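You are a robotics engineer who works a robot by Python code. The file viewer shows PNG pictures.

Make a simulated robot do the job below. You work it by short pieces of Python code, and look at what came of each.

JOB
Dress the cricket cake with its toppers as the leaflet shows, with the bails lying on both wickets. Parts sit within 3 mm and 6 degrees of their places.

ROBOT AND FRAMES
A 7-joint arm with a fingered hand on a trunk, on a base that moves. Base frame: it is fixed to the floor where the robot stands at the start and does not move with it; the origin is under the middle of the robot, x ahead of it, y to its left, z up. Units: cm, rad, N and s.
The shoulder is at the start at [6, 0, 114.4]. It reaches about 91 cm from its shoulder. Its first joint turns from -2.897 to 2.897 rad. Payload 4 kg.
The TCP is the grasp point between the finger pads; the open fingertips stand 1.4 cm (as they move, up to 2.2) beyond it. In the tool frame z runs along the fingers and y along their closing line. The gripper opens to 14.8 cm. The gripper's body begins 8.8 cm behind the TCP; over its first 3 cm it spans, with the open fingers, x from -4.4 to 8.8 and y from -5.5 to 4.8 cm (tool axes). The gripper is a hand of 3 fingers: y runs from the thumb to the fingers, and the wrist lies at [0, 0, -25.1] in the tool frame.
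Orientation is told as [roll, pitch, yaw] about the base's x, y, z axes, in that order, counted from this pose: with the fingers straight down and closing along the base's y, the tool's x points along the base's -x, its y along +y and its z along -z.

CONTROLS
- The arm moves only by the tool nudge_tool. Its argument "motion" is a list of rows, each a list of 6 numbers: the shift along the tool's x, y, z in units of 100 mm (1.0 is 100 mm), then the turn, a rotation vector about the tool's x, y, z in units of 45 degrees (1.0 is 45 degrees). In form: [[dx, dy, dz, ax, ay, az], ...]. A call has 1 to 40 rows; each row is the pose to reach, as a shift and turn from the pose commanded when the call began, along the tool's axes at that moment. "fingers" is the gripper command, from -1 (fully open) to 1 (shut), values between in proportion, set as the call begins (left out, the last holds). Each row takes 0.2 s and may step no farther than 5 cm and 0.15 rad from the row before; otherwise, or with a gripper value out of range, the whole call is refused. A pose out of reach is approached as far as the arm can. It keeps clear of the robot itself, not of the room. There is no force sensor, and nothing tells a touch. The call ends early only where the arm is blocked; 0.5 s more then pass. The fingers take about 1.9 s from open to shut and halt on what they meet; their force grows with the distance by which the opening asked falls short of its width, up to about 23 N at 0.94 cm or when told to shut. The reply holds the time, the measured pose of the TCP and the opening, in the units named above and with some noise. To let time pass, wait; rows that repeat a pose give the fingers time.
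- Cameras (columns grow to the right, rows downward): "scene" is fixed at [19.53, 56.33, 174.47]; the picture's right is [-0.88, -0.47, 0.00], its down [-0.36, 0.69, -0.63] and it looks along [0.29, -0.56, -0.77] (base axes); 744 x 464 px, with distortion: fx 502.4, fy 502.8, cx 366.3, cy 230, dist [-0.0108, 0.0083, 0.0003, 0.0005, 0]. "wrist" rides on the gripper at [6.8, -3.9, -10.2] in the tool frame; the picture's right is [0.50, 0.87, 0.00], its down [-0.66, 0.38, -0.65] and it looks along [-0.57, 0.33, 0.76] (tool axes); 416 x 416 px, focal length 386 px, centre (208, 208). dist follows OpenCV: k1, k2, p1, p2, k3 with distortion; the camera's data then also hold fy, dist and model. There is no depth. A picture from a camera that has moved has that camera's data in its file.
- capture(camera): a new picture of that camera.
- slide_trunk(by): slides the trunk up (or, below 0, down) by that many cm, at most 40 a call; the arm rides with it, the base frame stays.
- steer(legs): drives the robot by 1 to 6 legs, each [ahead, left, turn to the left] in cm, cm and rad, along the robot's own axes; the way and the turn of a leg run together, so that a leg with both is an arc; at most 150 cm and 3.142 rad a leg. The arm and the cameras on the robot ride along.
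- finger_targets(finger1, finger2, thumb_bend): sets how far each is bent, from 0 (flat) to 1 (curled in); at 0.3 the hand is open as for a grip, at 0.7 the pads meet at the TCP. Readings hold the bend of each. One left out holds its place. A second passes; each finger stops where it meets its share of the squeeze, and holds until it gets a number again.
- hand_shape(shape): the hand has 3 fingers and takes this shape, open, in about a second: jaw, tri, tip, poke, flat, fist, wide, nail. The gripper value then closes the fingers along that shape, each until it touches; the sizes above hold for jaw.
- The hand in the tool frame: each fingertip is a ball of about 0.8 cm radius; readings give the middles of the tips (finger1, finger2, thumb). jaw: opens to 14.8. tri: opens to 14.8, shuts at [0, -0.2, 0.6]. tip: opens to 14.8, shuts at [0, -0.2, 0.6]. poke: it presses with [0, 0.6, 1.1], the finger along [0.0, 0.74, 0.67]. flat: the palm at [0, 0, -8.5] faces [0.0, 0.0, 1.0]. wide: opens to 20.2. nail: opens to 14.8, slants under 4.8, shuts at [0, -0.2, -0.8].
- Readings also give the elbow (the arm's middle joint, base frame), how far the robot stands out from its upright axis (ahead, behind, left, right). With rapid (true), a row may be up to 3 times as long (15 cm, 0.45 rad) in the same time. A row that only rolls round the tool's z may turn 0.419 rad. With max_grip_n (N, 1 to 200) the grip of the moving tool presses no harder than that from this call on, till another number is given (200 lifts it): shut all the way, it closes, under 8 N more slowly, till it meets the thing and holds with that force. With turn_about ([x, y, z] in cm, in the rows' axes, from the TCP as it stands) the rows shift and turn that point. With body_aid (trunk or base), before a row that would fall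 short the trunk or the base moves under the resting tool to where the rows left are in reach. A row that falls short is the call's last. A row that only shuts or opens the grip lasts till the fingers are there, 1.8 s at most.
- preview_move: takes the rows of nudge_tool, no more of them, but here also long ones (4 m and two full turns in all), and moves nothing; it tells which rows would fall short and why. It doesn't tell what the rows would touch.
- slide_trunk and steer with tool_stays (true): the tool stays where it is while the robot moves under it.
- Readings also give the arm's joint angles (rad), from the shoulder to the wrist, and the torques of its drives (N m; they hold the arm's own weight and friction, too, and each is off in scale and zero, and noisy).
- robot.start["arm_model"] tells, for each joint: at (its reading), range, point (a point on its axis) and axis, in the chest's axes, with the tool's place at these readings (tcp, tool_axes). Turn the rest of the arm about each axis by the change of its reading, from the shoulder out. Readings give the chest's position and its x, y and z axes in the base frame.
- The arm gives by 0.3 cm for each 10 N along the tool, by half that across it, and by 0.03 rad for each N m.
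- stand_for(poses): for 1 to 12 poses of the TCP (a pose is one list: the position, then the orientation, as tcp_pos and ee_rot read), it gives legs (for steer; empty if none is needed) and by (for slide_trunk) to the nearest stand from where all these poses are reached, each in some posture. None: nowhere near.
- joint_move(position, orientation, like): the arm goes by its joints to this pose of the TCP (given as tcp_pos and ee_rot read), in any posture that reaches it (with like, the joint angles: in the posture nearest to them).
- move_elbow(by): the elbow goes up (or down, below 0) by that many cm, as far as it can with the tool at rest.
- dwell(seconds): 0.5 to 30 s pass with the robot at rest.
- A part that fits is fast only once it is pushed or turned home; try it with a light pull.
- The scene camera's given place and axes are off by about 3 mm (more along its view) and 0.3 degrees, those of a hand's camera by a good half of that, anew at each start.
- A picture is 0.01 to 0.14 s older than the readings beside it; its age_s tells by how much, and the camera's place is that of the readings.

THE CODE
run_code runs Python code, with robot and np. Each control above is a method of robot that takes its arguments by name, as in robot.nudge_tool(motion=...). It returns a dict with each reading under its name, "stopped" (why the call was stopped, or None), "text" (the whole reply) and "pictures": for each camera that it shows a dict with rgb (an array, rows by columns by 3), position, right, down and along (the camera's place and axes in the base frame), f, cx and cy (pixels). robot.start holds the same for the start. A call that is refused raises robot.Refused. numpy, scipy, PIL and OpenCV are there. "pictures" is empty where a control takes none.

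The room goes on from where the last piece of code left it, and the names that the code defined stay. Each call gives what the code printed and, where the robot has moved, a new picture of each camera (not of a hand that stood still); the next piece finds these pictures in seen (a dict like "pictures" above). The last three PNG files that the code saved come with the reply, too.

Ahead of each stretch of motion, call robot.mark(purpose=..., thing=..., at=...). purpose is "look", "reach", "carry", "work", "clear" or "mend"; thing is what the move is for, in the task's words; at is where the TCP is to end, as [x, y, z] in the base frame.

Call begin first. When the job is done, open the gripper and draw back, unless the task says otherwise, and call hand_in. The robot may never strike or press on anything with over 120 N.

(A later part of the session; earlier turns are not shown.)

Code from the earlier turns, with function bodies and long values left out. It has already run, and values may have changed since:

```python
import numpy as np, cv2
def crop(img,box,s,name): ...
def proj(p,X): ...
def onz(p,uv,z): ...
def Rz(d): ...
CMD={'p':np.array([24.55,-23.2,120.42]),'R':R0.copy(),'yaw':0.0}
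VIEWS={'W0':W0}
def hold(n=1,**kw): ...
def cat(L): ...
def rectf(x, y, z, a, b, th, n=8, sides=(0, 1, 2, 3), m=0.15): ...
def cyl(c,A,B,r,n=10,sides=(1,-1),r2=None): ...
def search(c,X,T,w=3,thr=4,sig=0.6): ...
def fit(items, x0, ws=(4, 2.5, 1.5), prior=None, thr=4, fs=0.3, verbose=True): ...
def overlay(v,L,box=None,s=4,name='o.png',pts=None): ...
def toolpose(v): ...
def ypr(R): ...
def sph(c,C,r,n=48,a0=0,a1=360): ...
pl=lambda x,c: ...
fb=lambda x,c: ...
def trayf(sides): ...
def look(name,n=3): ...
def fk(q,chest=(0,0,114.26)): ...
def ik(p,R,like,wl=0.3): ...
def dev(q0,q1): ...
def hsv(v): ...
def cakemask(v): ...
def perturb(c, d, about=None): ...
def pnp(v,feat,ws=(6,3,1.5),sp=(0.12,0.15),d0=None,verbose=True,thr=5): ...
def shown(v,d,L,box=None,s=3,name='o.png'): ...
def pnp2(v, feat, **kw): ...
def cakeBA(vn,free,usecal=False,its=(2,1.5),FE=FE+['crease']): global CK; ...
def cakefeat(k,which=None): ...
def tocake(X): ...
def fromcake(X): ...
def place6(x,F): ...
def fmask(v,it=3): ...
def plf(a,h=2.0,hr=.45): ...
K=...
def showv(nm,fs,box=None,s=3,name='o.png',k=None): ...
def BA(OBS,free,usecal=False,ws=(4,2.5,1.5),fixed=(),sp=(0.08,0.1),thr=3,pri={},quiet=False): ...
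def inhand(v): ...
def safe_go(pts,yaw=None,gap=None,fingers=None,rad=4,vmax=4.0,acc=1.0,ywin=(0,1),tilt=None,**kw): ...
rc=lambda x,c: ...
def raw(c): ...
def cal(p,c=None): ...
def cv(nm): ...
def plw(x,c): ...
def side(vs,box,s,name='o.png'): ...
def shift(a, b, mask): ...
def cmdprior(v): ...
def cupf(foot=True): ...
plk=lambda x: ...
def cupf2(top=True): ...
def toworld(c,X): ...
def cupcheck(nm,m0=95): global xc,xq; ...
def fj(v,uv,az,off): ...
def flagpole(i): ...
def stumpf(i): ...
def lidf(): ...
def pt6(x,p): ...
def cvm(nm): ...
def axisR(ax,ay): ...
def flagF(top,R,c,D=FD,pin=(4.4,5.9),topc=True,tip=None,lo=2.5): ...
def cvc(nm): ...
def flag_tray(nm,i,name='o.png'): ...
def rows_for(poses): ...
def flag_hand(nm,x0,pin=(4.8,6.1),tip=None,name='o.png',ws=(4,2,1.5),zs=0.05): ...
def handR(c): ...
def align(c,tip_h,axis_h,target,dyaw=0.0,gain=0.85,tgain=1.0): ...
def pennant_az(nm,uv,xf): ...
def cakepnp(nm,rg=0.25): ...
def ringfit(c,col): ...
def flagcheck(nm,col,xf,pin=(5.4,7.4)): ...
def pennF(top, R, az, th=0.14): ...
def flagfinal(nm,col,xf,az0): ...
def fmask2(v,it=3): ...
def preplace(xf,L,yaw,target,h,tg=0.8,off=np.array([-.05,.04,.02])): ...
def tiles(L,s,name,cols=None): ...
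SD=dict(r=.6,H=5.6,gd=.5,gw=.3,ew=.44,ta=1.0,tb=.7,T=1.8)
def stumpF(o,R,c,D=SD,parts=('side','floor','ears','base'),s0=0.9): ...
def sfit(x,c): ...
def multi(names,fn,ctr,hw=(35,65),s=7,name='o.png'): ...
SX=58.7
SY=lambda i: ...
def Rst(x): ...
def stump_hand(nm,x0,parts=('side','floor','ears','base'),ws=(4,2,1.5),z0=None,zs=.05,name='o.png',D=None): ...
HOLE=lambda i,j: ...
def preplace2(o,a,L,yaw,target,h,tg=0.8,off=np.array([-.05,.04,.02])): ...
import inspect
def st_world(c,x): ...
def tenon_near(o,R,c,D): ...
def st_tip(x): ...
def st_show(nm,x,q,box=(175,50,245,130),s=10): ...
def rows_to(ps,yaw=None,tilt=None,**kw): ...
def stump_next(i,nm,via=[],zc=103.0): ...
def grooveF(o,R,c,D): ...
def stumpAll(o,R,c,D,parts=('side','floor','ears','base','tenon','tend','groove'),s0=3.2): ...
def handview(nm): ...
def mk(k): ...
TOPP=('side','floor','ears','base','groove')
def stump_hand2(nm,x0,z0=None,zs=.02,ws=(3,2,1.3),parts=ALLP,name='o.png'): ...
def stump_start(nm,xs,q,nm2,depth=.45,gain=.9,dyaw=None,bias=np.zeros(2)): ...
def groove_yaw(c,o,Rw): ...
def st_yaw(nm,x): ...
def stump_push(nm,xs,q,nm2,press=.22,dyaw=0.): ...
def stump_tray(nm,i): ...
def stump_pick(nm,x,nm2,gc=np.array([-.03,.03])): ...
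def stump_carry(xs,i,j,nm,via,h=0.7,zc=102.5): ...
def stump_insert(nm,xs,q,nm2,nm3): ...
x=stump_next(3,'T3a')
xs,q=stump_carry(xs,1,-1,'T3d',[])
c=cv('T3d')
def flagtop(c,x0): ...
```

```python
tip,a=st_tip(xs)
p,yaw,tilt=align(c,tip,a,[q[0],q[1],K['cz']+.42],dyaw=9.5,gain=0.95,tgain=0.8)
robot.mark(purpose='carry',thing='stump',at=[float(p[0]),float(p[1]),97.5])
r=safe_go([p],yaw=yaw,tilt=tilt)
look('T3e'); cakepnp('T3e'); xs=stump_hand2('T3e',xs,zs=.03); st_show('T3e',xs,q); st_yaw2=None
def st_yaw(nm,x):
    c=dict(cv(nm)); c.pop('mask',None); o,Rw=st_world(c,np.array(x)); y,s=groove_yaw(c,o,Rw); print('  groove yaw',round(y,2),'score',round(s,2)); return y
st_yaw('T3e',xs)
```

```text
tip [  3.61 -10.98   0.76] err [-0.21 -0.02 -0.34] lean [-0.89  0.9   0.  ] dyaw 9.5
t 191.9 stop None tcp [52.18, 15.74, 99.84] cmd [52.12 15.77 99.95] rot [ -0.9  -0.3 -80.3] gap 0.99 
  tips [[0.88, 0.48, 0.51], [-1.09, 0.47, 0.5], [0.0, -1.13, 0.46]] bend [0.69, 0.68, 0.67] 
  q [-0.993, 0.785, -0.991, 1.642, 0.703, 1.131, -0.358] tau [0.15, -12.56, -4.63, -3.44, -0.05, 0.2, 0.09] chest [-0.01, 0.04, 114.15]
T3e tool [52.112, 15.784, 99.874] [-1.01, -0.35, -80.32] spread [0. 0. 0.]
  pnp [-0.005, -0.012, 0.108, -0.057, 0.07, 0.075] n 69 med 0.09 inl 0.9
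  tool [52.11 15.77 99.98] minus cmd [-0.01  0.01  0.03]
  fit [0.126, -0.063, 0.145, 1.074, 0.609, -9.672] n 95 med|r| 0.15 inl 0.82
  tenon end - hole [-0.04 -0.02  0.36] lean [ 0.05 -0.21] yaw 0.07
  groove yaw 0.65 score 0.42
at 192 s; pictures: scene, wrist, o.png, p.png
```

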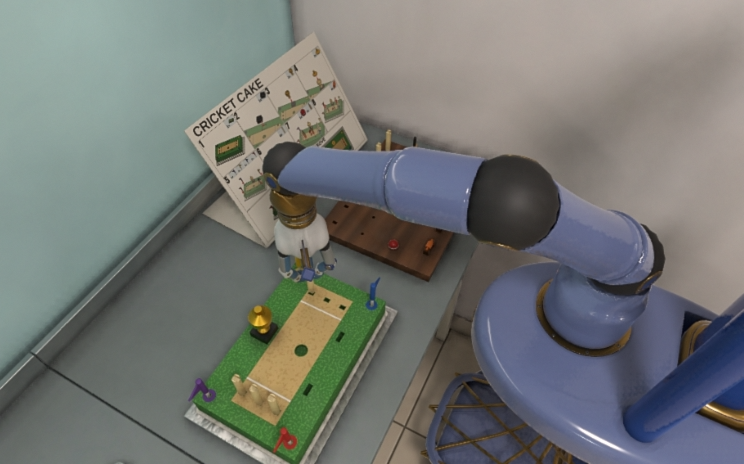

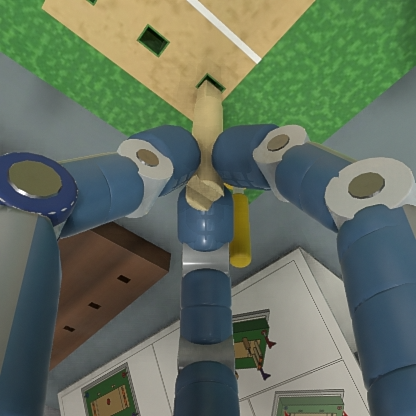

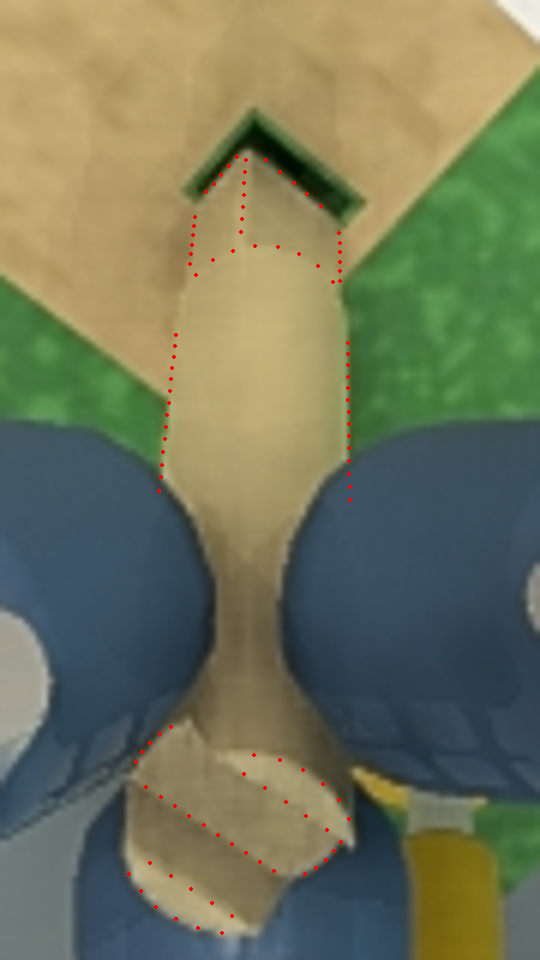

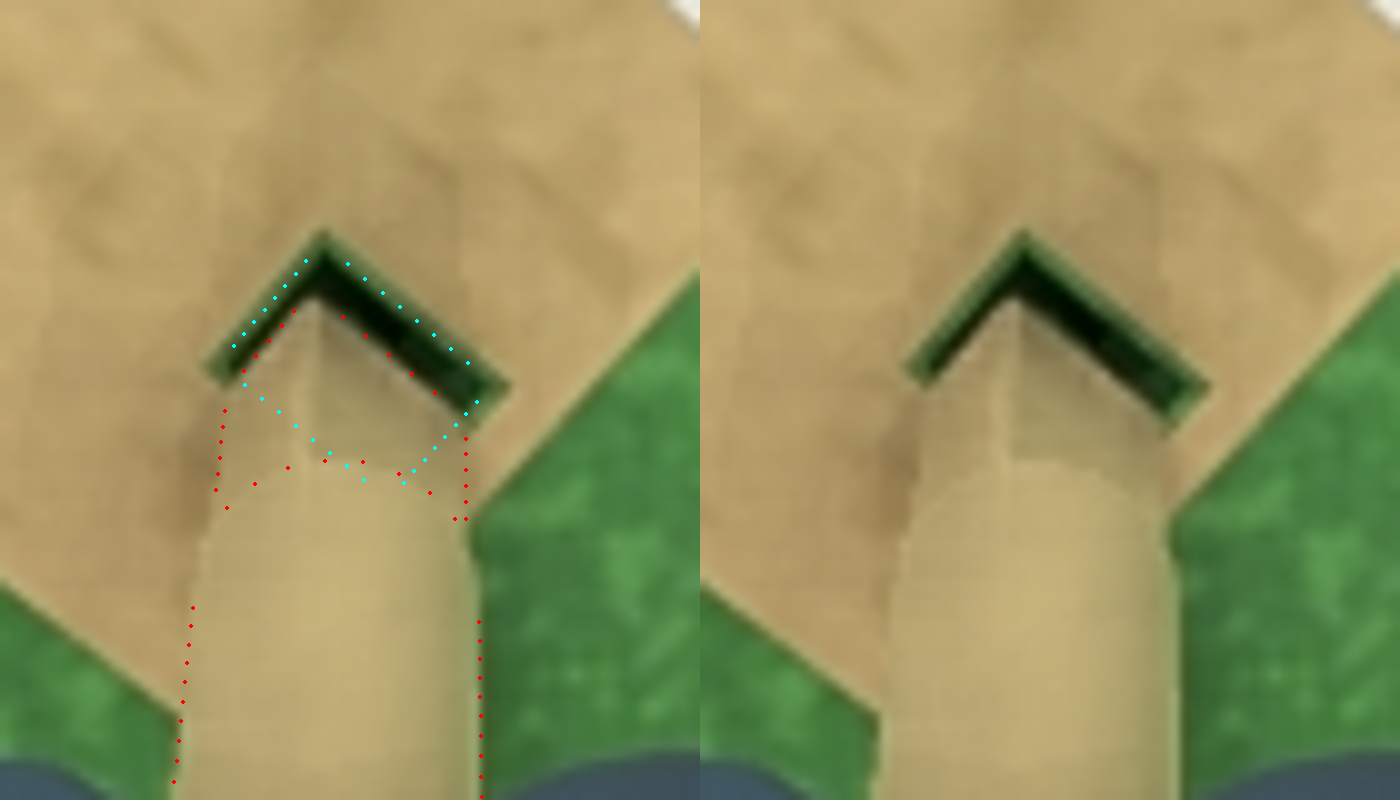

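```python
xs3=stump_insert('T3e',xs,q,'T3f','T3g')
```

```text
tip [  3.37 -11.02   0.36] err [ 0.04  0.02 -0.36] lean [-0. -0.  0.] dyaw 0.0
t 193.1 stop None tcp [52.07, 15.77, 99.13] cmd [52.15 15.78 99.14] rot [ -1.   -0.5 -80.4] gap 1.08 
  tips [[0.88, 0.48, 0.51], [-0.98, 0.51, 0.46], [0.0, -1.13, 0.46]] bend [0.69, 0.69, 0.67] 
  q [-0.988, 0.796, -0.979, 1.649, 0.712, 1.114, -0.361] tau [-0.54, -12.29, -4.88, -3.18, -0.08, 0.17, 0.12] chest [0.01, 0.05, 114.15]
T3f tool [51.911, 15.811, 99.196] [-1.11, -0.34, -80.35] spread [0. 0. 0.]
  pnp [0.182, 0.05, -0.015, -0.009, 0.054, 0.033] n 74 med 0.08 inl 0.88
  tool [52.09 15.86 99.18] minus cmd [-0.06  0.08  0.04]
  fit [0.116, -0.029, 0.149, 1.195, -0.159, -8.177] n 85 med|r| 0.15 inl 0.86
  tenon end - hole [ 0.   -0.01 -0.44] lean [-0.11  0.48] yaw 1.51
  entered: True lag 0.04
t 194.3 stop None tcp [52.15, 15.83, 97.49] cmd [52.16 15.74 97.33] rot [ -0.9  -0.4 -80.3] gap 1.04 
  tips [[0.88, 0.48, 0.51], [-0.98, 0.51, 0.46], [0.0, -1.13, 0.46]] bend [0.69, 0.69, 0.67] 
  q [-0.988, 0.834, -0.981, 1.66, 0.757, 1.093, -0.391] tau [-0.37, -12.0, -4.33, -2.55, -0.01, 0.2, 0.06] chest [-0.01, -0.09, 114.41]
T3g tool [52.147, 15.83, 97.323] [-0.94, -0.3, -80.39] spread [0. 0. 0.]
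  pnp [0.028, -0.034, 0.22, -0.04, 0.133, 0.026] n 72 med 0.11 inl 0.89
  tool [52.17 15.8  97.54] minus cmd [0.01 0.06 0.22]
  fit [0.078, -0.06, 0.21, 1.108, -0.534, -7.351] n 65 med|r| 0.16 inl 0.86
  tenon end - hole [ 0.06 -0.09 -2.01] lean [-0.18  0.84] yaw 2.3
  groove yaw 2.4 score 0.34
at 194 s; pictures: scene, wrist, q.png, o.png, p.png
```

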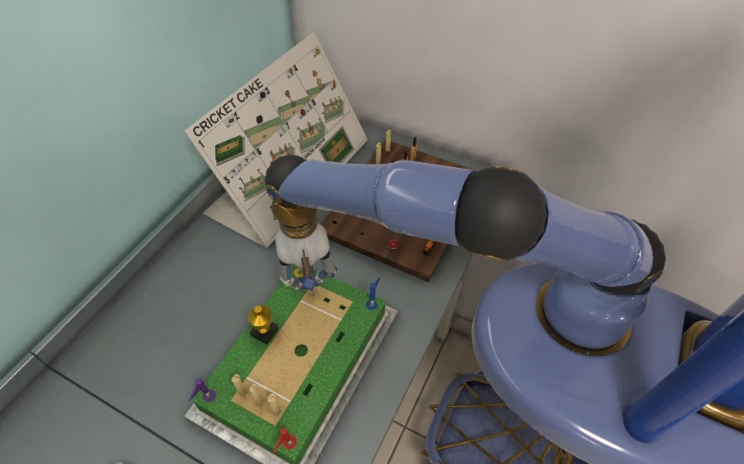

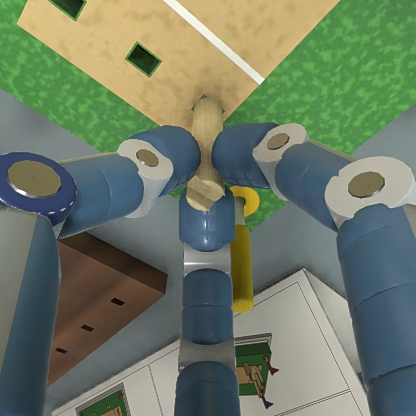

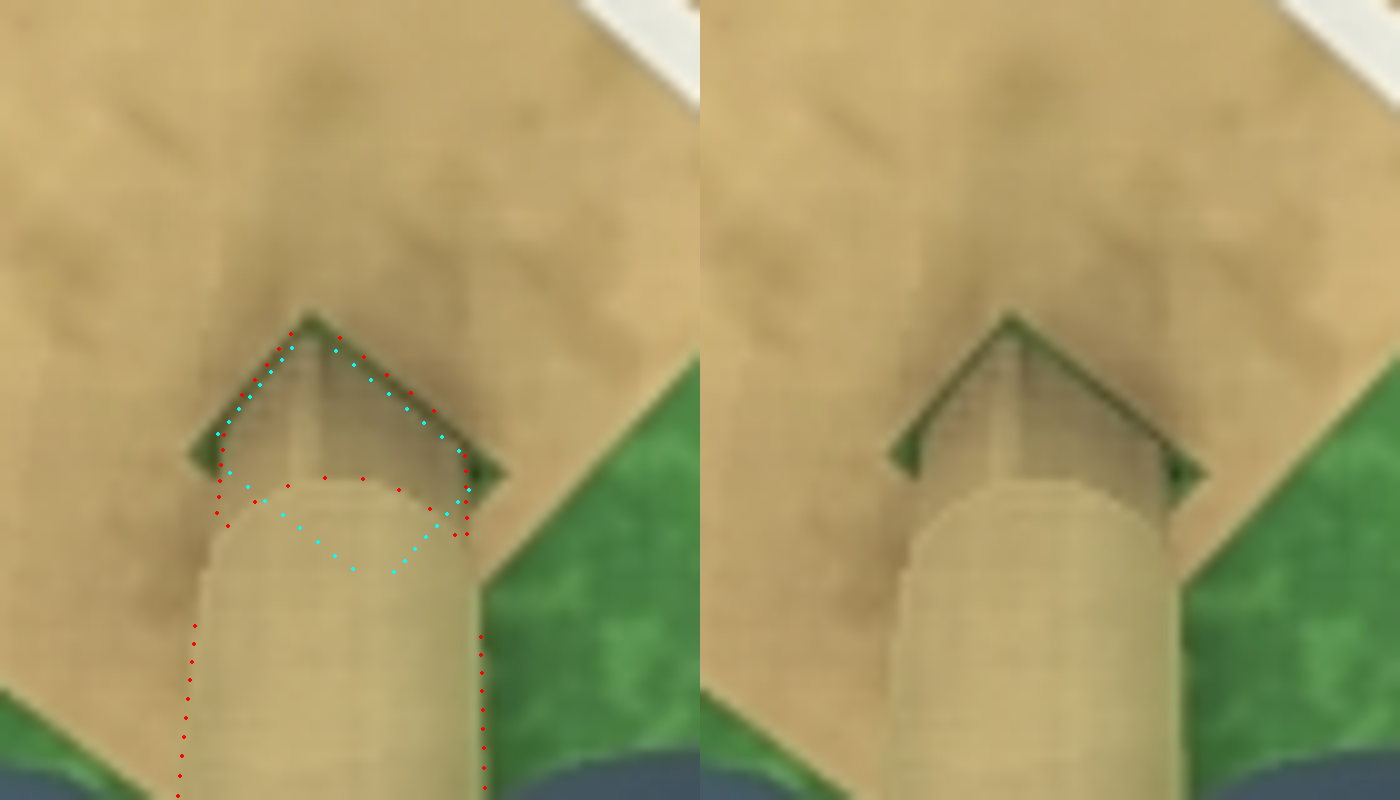

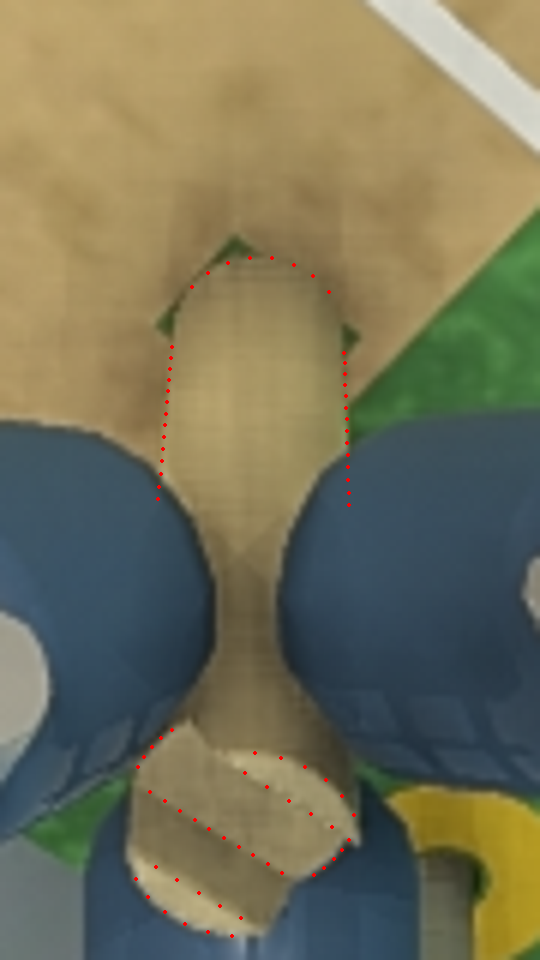

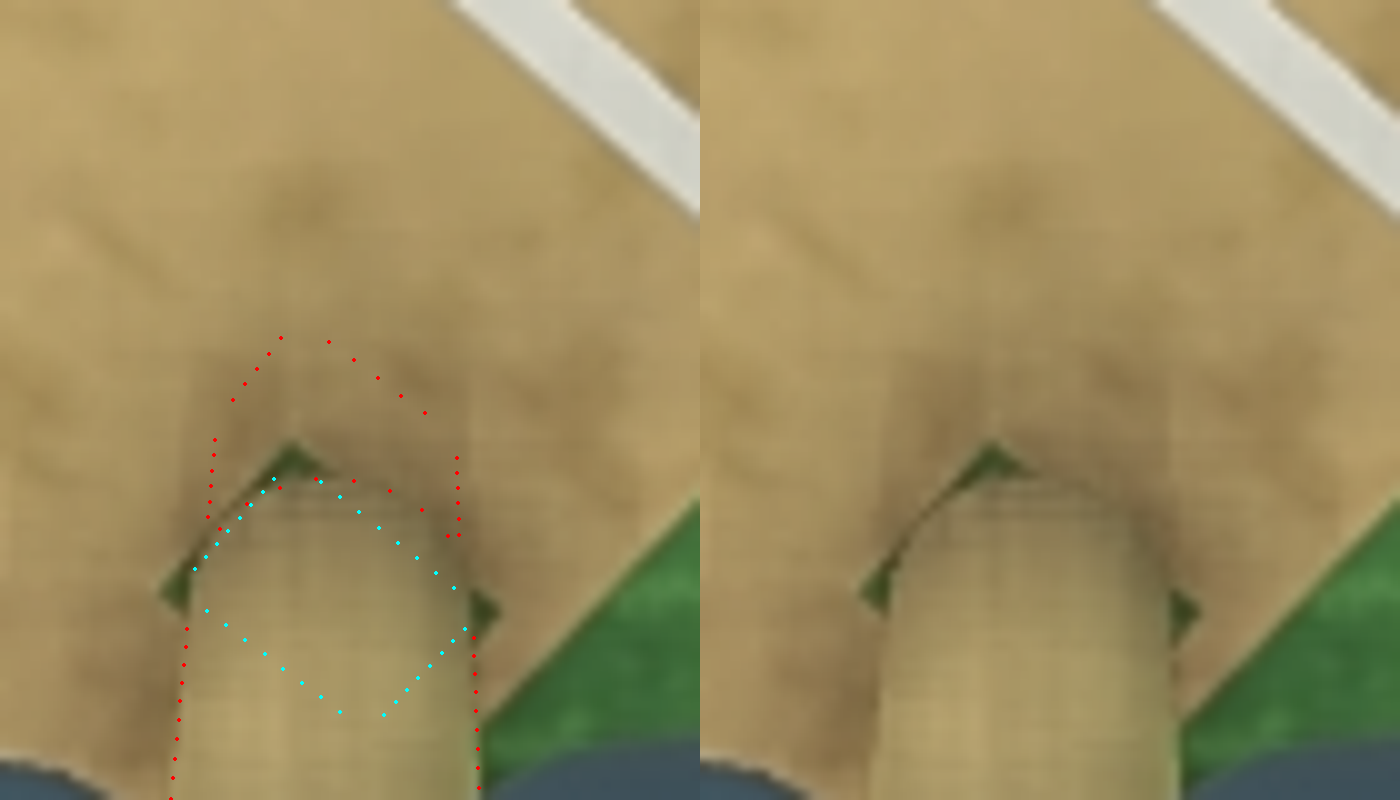

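```python
def stump_next(i,nm,via=[],zc=103.0,gap=2.6):
    p=CMD['p'].copy()
    robot.mark(purpose='clear',thing='stump',at=[float(p[0]),float(p[1]),zc])
    hold(1,gap=gap); look(nm+'_rel',n=2)
    t=[SX+.03,SY(i)-.1,96.8]
    robot.mark(purpose='reach',thing='stump',at=[t[0],t[1],93.85])
    safe_go([[p[0],p[1],zc]]+via+[[t[0],t[1]+1.5,102.0],t],yaw=-90,tilt=np.zeros(3),rad=3.0,ywin=(.15,.8))
    look(nm); return stump_tray(nm,i)
def placed(nm,i,j,name='p.png',show=True):
    c=dict(cakepnp(nm)); c['mask']=fmask2(c,2); q=HOLE(i,j)
    fn=lambda x,c: stumpAll([x[0],x[1],x[5]],Rz(x[2])@axisR(x[3],x[4]),c,SD,TOPP,s0=.9)
    x=fit([(c,fn)],[q[0],q[1],0,0,0,K['cz']+5.66],ws=(3,2,1.3),prior=lambda x:[x[2]*.05,x[3]*.3,x[4]*.3,(x[5]-K['cz']-5.66)*20],thr=2.5)
    o=np.array([x[0],x[1],x[5]]); y,s=groove_yaw(c,o,Rz(x[2])@axisR(x[3],x[4])); print('  top - hole',np.round(o-q,2),'yaw',round(y,1),round(s,2))
    u=proj(c,o[None])[0]
    if show: overlay(c,[fn(x,c)],(u[0]-50,u[1]-130,u[0]+50,u[1]+40),5,name)
    return x
x=stump_next(4,'T4a',gap=2.0)
placed('T4a_rel',1,-1)
```

```text
t 195.6 stop None tcp [52.12, 15.8, 97.19] cmd [52.16 15.74 97.33] rot [ -1.   -0.3 -80.3] gap 1.88 
  tips [[1.5, 0.79, 0.56], [-1.5, 0.78, 0.64], [0.01, -1.68, 0.68]] bend [0.65, 0.65, 0.65] 
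  q [-0.988, 0.834, -0.979, 1.665, 0.759, 1.089, -0.393] tau [-0.18, -13.05, -5.25, -3.05, -0.05, 0.12, 0.04] chest [0.01, -0.07, 114.41]
T4a_rel tool [52.026, 15.807, 97.292] [-1.0, -0.4, -80.42] spread [0. 0. 0.]
t 199.5 stop None tcp [58.75, -26.04, 96.88] cmd [ 58.73 -26.05  96.8 ] rot [  0.   0. -90.] gap 2.0 
  tips [[1.49, 0.92, 0.64], [-1.53, 0.91, 0.59], [-0.02, -1.8, 0.7]] bend [0.65, 0.65, 0.64] 
  q [0.023, 1.059, -0.908, 1.147, 0.799, 1.278, -0.871] tau [0.31, -15.86, -4.74, -3.18, 0.08, 0.06, 0.11] chest [0.03, 0.02, 114.34]
T4a tool [58.671, -25.932, 96.831] [-0.11, 0.01, -90.0] spread [0. 0. 0.]
  fit [58.668, -25.932, -1.11, -0.663, -0.485] n 81 med|r| 0.23 inl 0.83
  pnp [0.067, -0.008, 0.077, 0.046, 0.148, 0.022] n 75 med 0.12 inl 0.93
  tool [52.09 15.8  97.37] minus cmd [-0.07  0.06  0.04]
  fit [52.117, 15.671, 1.823, -0.478, -0.27, 97.746] n 75 med|r| 0.14 inl 0.92
  top - hole [ 0.02 -0.02  5.67] yaw 2.0 0.68
at 200 s; pictures: scene, wrist, o.png, p.png
```

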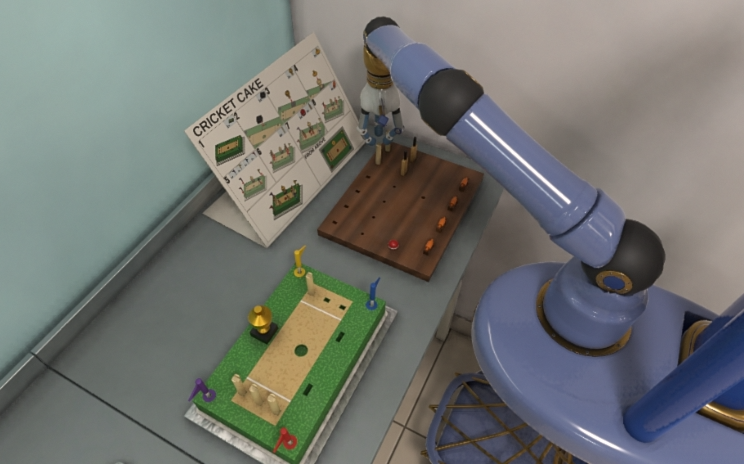

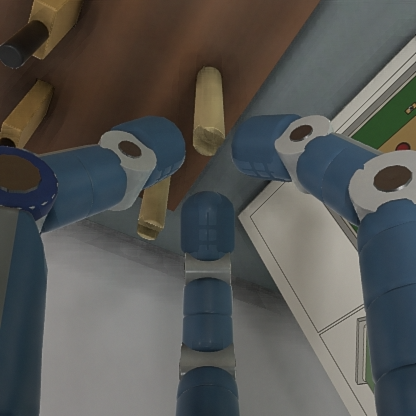

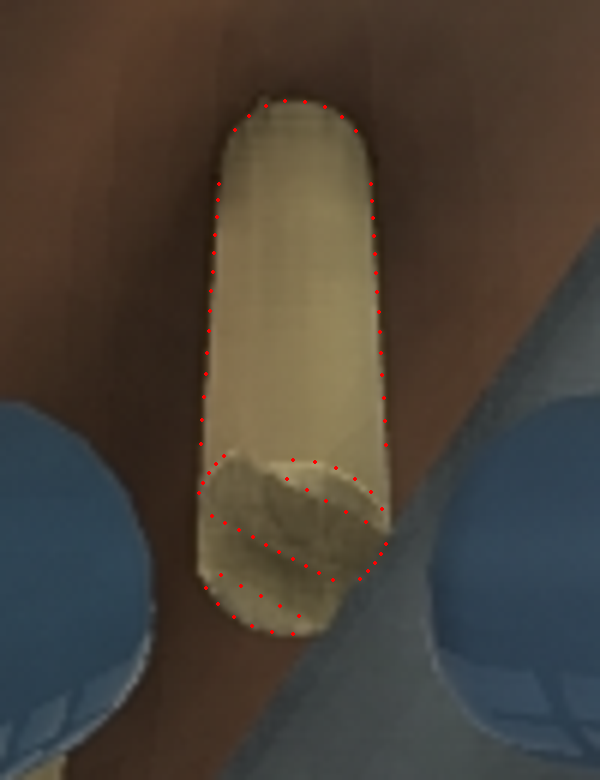

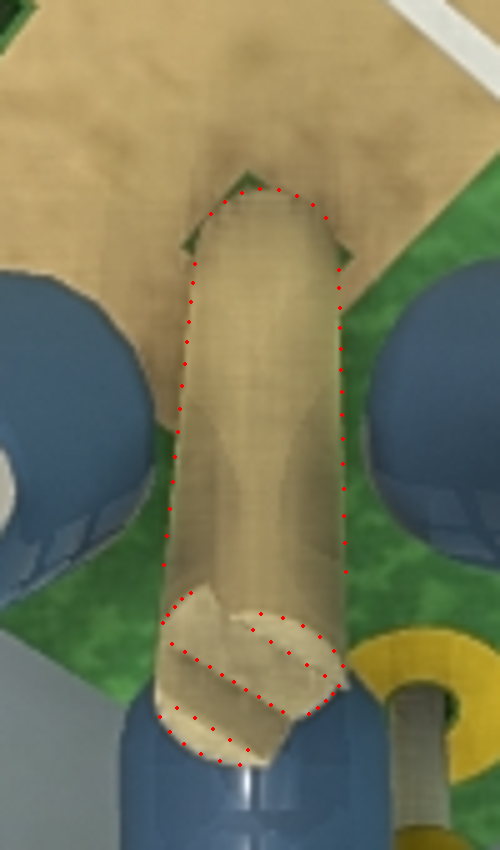

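```python
xs=stump_pick('T4a',x,'T4c',gc=np.array([0,0.]))
assert np.abs(xs[:2]).max()<.35 and np.abs(xs[3:5]).max()<4
xs,q=stump_carry(xs,0,-1,'T4d',[[49.2,7,103]])
```

```text
d [-0.06  0.12]
t 200.7 stop None tcp [58.7, -26.0, 93.63] cmd [ 58.67 -25.93  93.85] rot [ -0.1  -0.1 -90. ] gap 2.0 
  tips [[1.49, 0.92, 0.64], [-1.53, 0.91, 0.59], [-0.02, -1.8, 0.7]] bend [0.65, 0.65, 0.64] 
  q [0.024, 1.093, -0.878, 1.176, 0.813, 1.216, -0.883] tau [-0.36, -16.82, -5.03, -2.84, 0.03, 0.03, 0.02] chest [0.05, 0.01, 114.34]
t 201.9 stop None tcp [58.71, -25.98, 93.65] cmd [ 58.67 -25.93  93.85] rot [  0.   -0.1 -90. ] gap 1.0 
  tips [[0.92, 0.52, 0.6], [-0.99, 0.48, 0.61], [0.04, -1.16, 0.57]] bend [0.69, 0.68, 0.67] 
  q [0.024, 1.093, -0.878, 1.176, 0.815, 1.216, -0.883] tau [0.07, -16.33, -5.17, -3.05, -0.08, 0.12, 0.01] chest [0.05, 0.01, 114.33]
T4c tool [58.674, -25.96, 93.868] [-0.06, -0.01, -90.05] spread [0. 0. 0.]
  fit [0.112, -0.084, 0.131, 1.33, -0.241, -1.925] n 69 med|r| 0.1 inl 0.97
t 205.8 stop None tcp [48.84, 15.7, 100.31] cmd [ 48.81  15.75 100.31] rot [ -1.    0.1 -89.7] gap 0.97 
  tips [[0.94, 0.59, 0.49], [-0.99, 0.48, 0.61], [0.04, -1.16, 0.57]] bend [0.69, 0.68, 0.67] 
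  q [-1.101, 0.733, -1.063, 1.777, 0.721, 1.098, -0.227] tau [0.33, -11.36, -4.75, -3.34, 0.1, 0.08, 0.0] chest [0.03, 0.03, 114.39]
T4d tool [48.749, 15.813, 100.353] [-1.02, 0.17, -89.57] spread [0. 0. 0.]
  pnp [0.038, -0.058, 0.034, 0.037, 0.005, 0.052] n 101 med 0.15 inl 0.9
  tool [ 48.79  15.76 100.39] minus cmd [-0.03  0.01  0.08]
  fit [0.124, -0.081, 0.147, 0.949, 0.185, -4.533] n 95 med|r| 0.18 inl 0.87
  tenon end - hole [0.   0.   0.77] lean [ 0.07 -0.39] yaw -4.05
  groove yaw -4.01 score 0.63
at 206 s; pictures: scene, wrist, q.png, o.png, p.png
```

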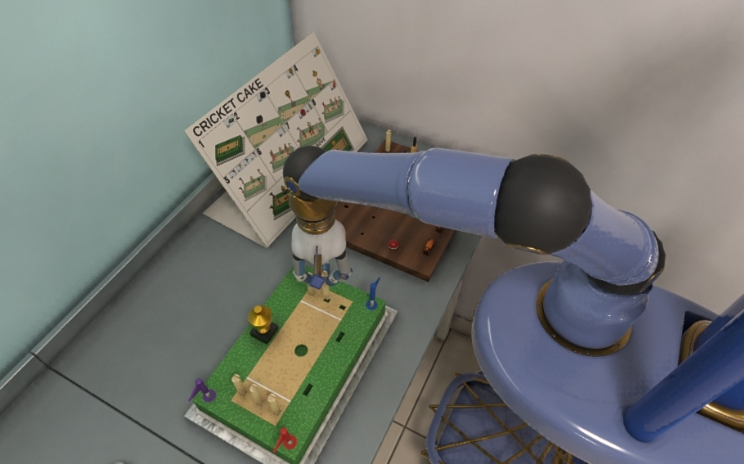

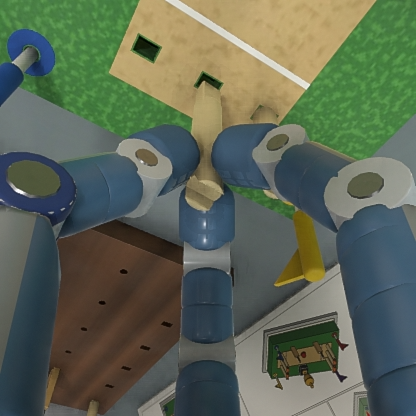

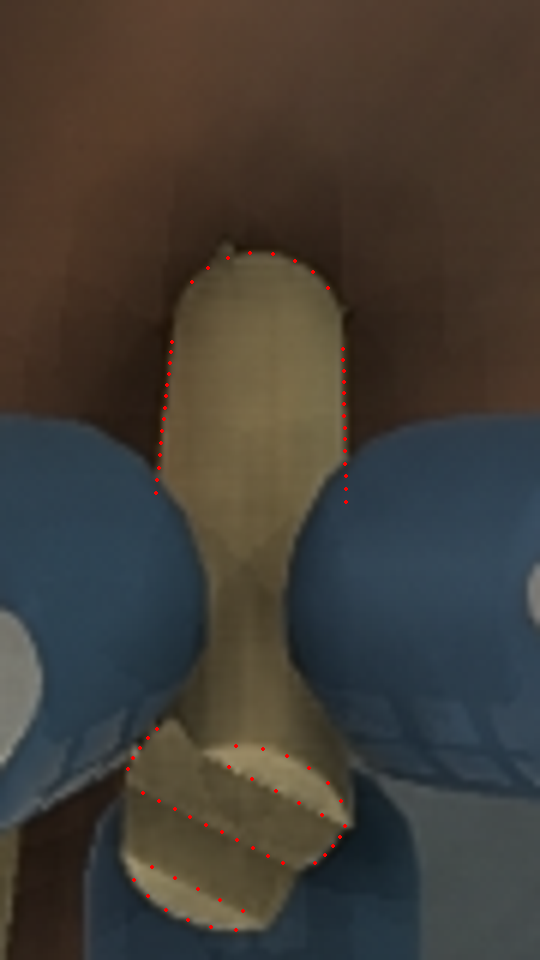

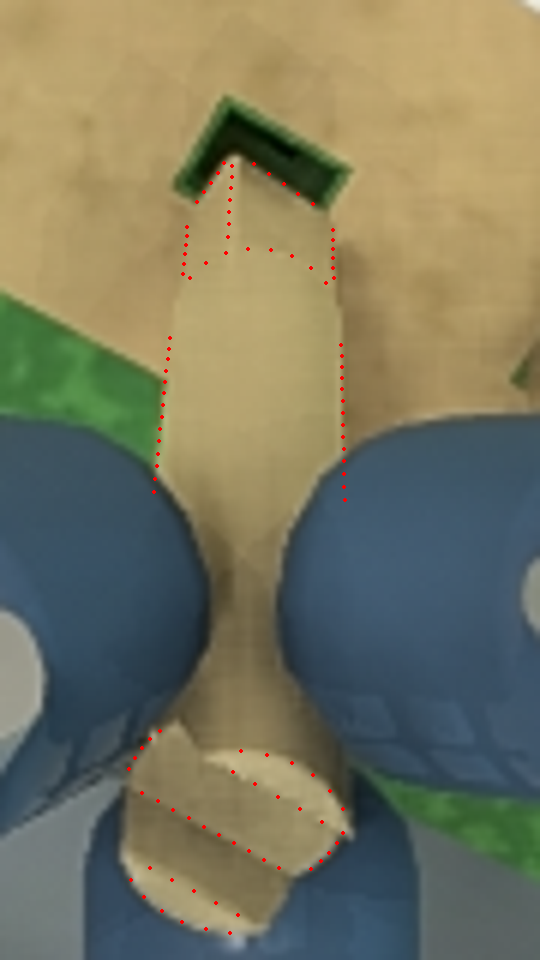

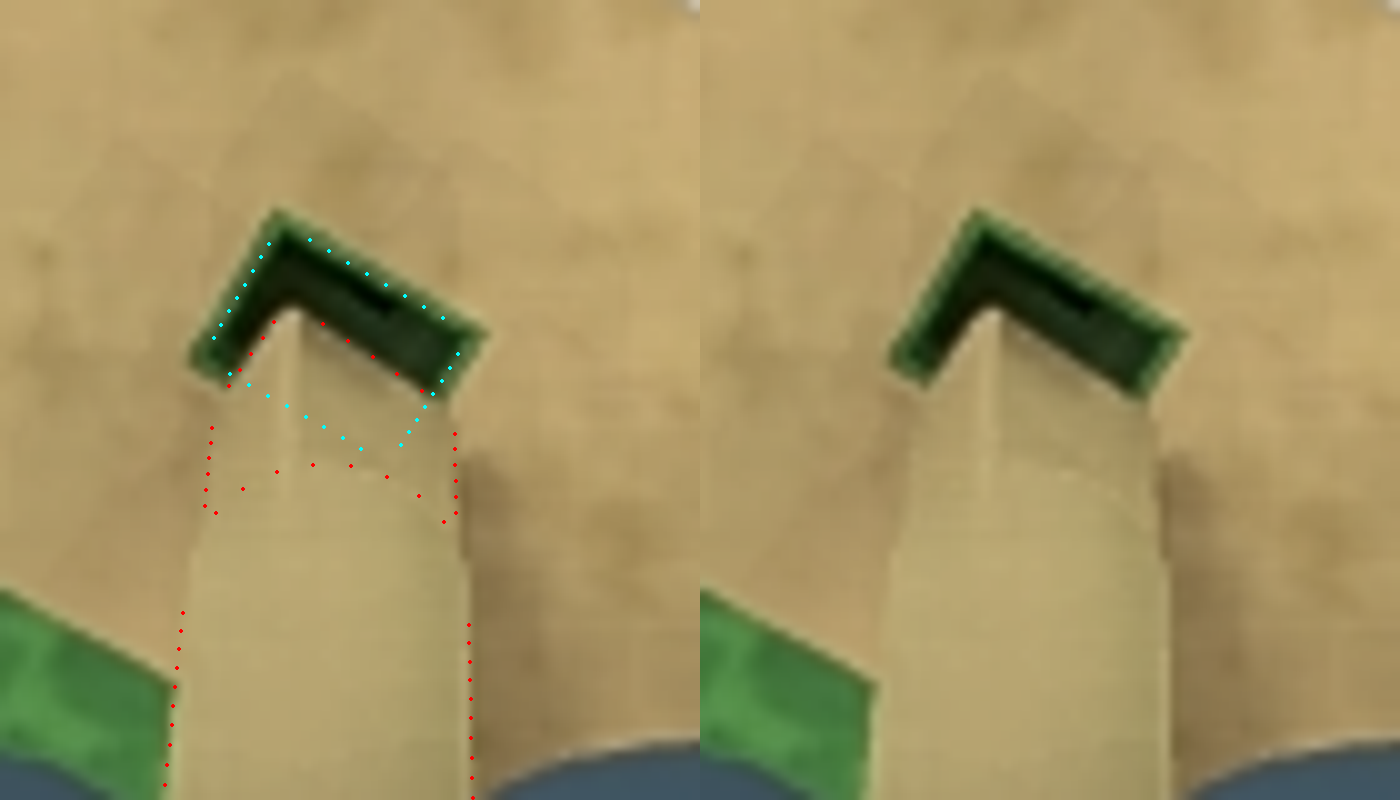

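```python
xs3=stump_insert('T4d',xs,q,'T4e','T4f')
```

```text
tip [  0.   -11.     0.77] err [-0.   -0.   -0.77] lean [-0. -0.  0.] dyaw 2.91
t 207.2 stop None tcp [48.9, 15.77, 99.05] cmd [48.81 15.75 99.09] rot [ -1.   -0.1 -86.5] gap 0.98 
  tips [[0.94, 0.59, 0.49], [-1.02, 0.45, 0.51], [0.04, -1.16, 0.57]] bend [0.69, 0.69, 0.67] 
  q [-1.093, 0.752, -1.045, 1.787, 0.74, 1.073, -0.29] tau [-0.48, -11.33, -4.72, -3.0, 0.2, 0.09, 0.0] chest [-0.14, -0.04, 114.33]
T4e tool [48.707, 15.948, 99.013] [-0.99, 0.09, -86.68] spread [0. 0. 0.]
  pnp [0.064, -0.136, 0.148, 0.048, 0.096, 0.099] n 97 med 0.12 inl 0.89
  tool [48.77 15.81 99.16] minus cmd [-0.04  0.06  0.07]
  fit [0.092, -0.094, 0.18, 1.234, -0.694, -8.841] n 87 med|r| 0.16 inl 0.79
  tenon end - hole [ 0.01 -0.04 -0.42] lean [-0.18  0.54] yaw -5.41
  entered: True lag 0.07
t 208.1 stop None tcp [48.9, 15.77, 97.39] cmd [48.82 15.72 97.26] rot [ -0.9  -0.1 -86.5] gap 0.99 
  tips [[0.94, 0.59, 0.49], [-1.02, 0.45, 0.51], [0.04, -1.16, 0.57]] bend [0.69, 0.69, 0.67] 
  q [-1.075, 0.771, -1.014, 1.803, 0.763, 1.037, -0.305] tau [0.04, -10.18, -3.32, -2.09, 0.3, 0.16, 0.01] chest [-0.16, -0.04, 114.34]
T4f tool [48.692, 15.868, 97.457] [-0.95, 0.08, -86.53] spread [0. 0. 0.]
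  pnp [0.076, -0.105, 0.063, 0.063, 0.147, -0.078] n 92 med 0.14 inl 0.8
  tool [48.77 15.76 97.52] minus cmd [-0.05  0.04  0.26]
  fit [0.126, -0.081, 0.178, 1.57, -0.811, -6.846] n 66 med|r| 0.11 inl 0.92
  tenon end - hole [ 0.07 -0.13 -2.07] lean [-0.52  0.63] yaw -3.43
  groove yaw -3.49 score 0.4
at 208 s; pictures: scene, wrist, q.png, o.png, p.png
```

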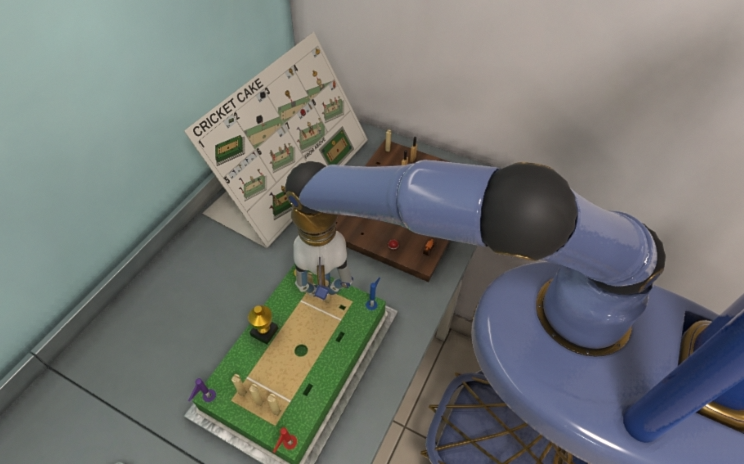

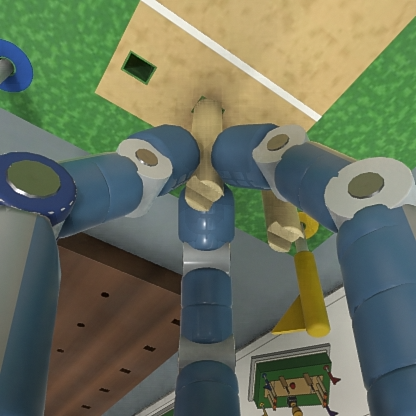

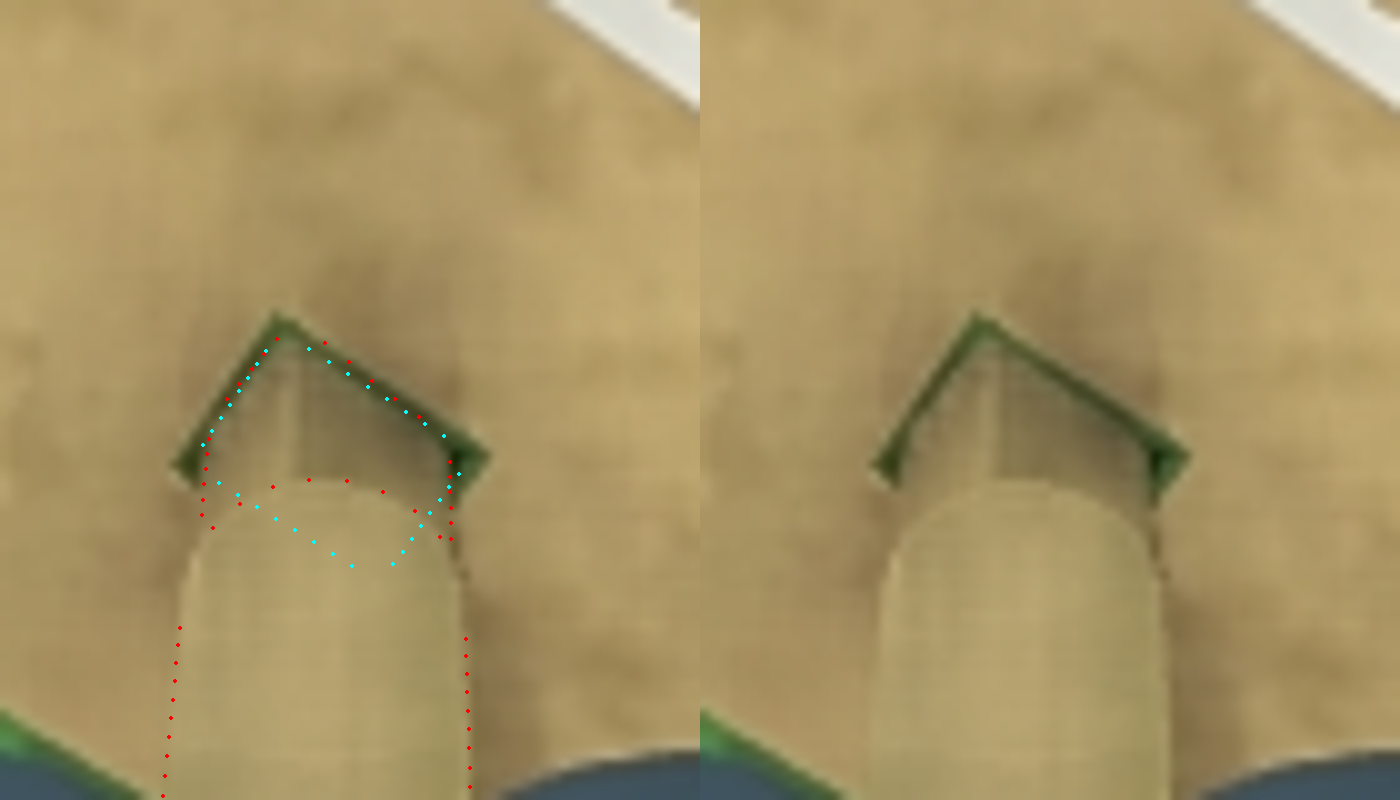

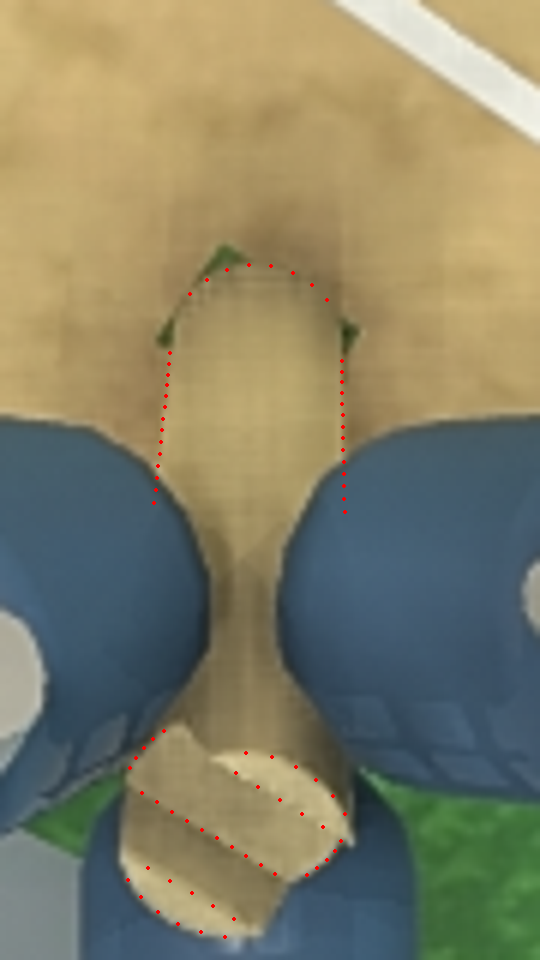

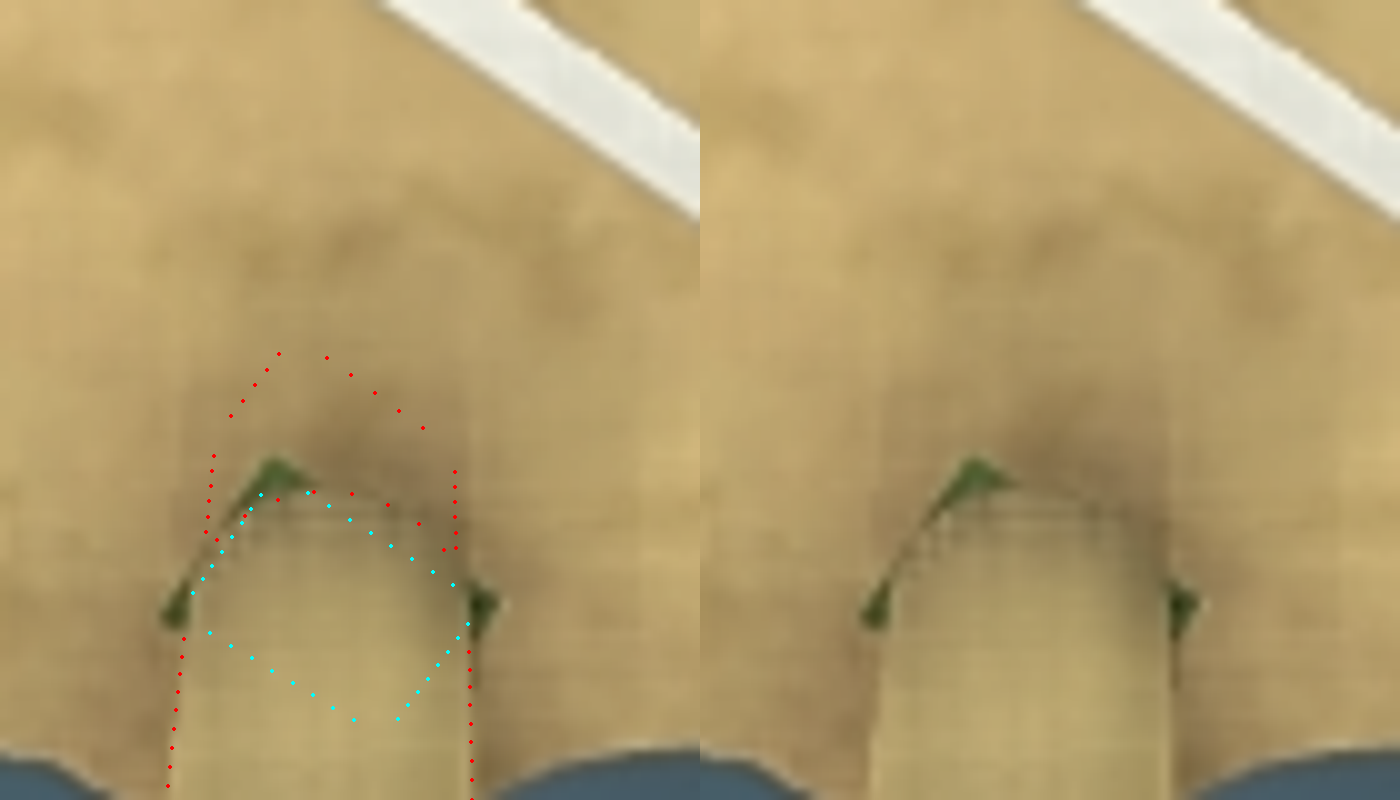

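```python
p0=CMD['p'].copy()
robot.mark(purpose='work',thing='stump',at=[float(v) for v in p0+[0,0,.15]])
rows_to([p0+[0,0,.15]],yaw=CMD['yaw']+3.3)
look('T4g'); cakepnp('T4g'); xs4=stump_hand2('T4g',xs3,zs=.1,parts=TOPP); st_show('T4g',xs4,q); yw=st_yaw('T4g',xs4)
if abs(yw)<2.5:
    x=stump_next(5,'T5a',gap=2.3)
    placed('T5a_rel',0,-1)
```

```text
t 208.6 stop None tcp [48.93, 15.74, 97.41] cmd [48.82 15.72 97.41] rot [ -1.    0.3 -83.1] gap 0.99 
  tips [[0.94, 0.59, 0.49], [-1.02, 0.45, 0.51], [0.04, -1.16, 0.57]] bend [0.69, 0.69, 0.67] 
  q [-1.063, 0.761, -0.998, 1.801, 0.752, 1.031, -0.36] tau [-0.35, -11.54, -3.8, -2.41, 0.05, 0.12, 0.09] chest [-0.14, -0.05, 114.33]
T4g tool [48.787, 15.782, 97.384] [-1.0, 0.33, -83.21] spread [0. 0. 0.]
  pnp [-0.002, -0.055, 0.151, 0.102, 0.094, -0.231] n 92 med 0.11 inl 0.82
  tool [48.79 15.73 97.54] minus cmd [-0.03  0.    0.12]
  fit [0.084, -0.1, 0.209, 1.355, -0.622, -8.521] n 67 med|r| 0.12 inl 0.88
  tenon end - hole [ 0.04 -0.07 -2.02] lean [-0.29  0.14] yaw -1.95
  groove yaw -2.08 score 0.37
t 209.9 stop None tcp [48.9, 15.79, 97.37] cmd [48.82 15.72 97.41] rot [ -1.    0.3 -83.1] gap 2.31 
  tips [[1.74, 0.83, 0.59], [-1.69, 0.94, 0.7], [0.03, -1.88, 0.57]] bend [0.64, 0.64, 0.64] 
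  q [-1.065, 0.763, -0.998, 1.803, 0.752, 1.03, -0.36] tau [-0.16, -12.09, -4.98, -3.11, -0.03, 0.15, 0.05] chest [-0.14, -0.03, 114.33]
T5a_rel tool [48.76, 15.827, 97.347] [-1.0, 0.31, -83.09] spread [0. 0. 0.]
t 214.0 stop None tcp [58.73, -31.35, 96.61] cmd [ 58.73 -31.45  96.8 ] rot [  0.1   0.  -89.8] gap 2.32 
  tips [[1.65, 1.03, 0.51], [-1.64, 1.02, 0.62], [0.03, -1.88, 0.57]] bend [0.64, 0.64, 0.64] 
  q [0.171, 1.124, -0.885, 0.977, 0.801, 1.335, -0.894] tau [0.22, -16.53, -4.26, -3.43, -0.01, 0.02, 0.05] chest [-0.14, -0.05, 114.32]
T5a tool [58.528, -31.31, 96.641] [0.03, 0.01, -89.8] spread [0. 0. 0.]
  fit [58.781, -31.522, -1.074, -0.467, -0.195] n 80 med|r| 0.13 inl 0.81
  pnp [-0.014, -0.034, 0.15, 0.028, 0.037, 0.034] n 98 med 0.12 inl 0.82
  tool [48.74 15.79 97.5 ] minus cmd [-0.07  0.07  0.09]
  fit [48.706, 15.65, -1.495, -0.302, -0.325, 97.744] n 78 med|r| 0.17 inl 0.88
  top - hole [ 0.01 -0.03  5.67] yaw -1.2 0.46
at 214 s; pictures: scene, wrist, o.png, p.png
```

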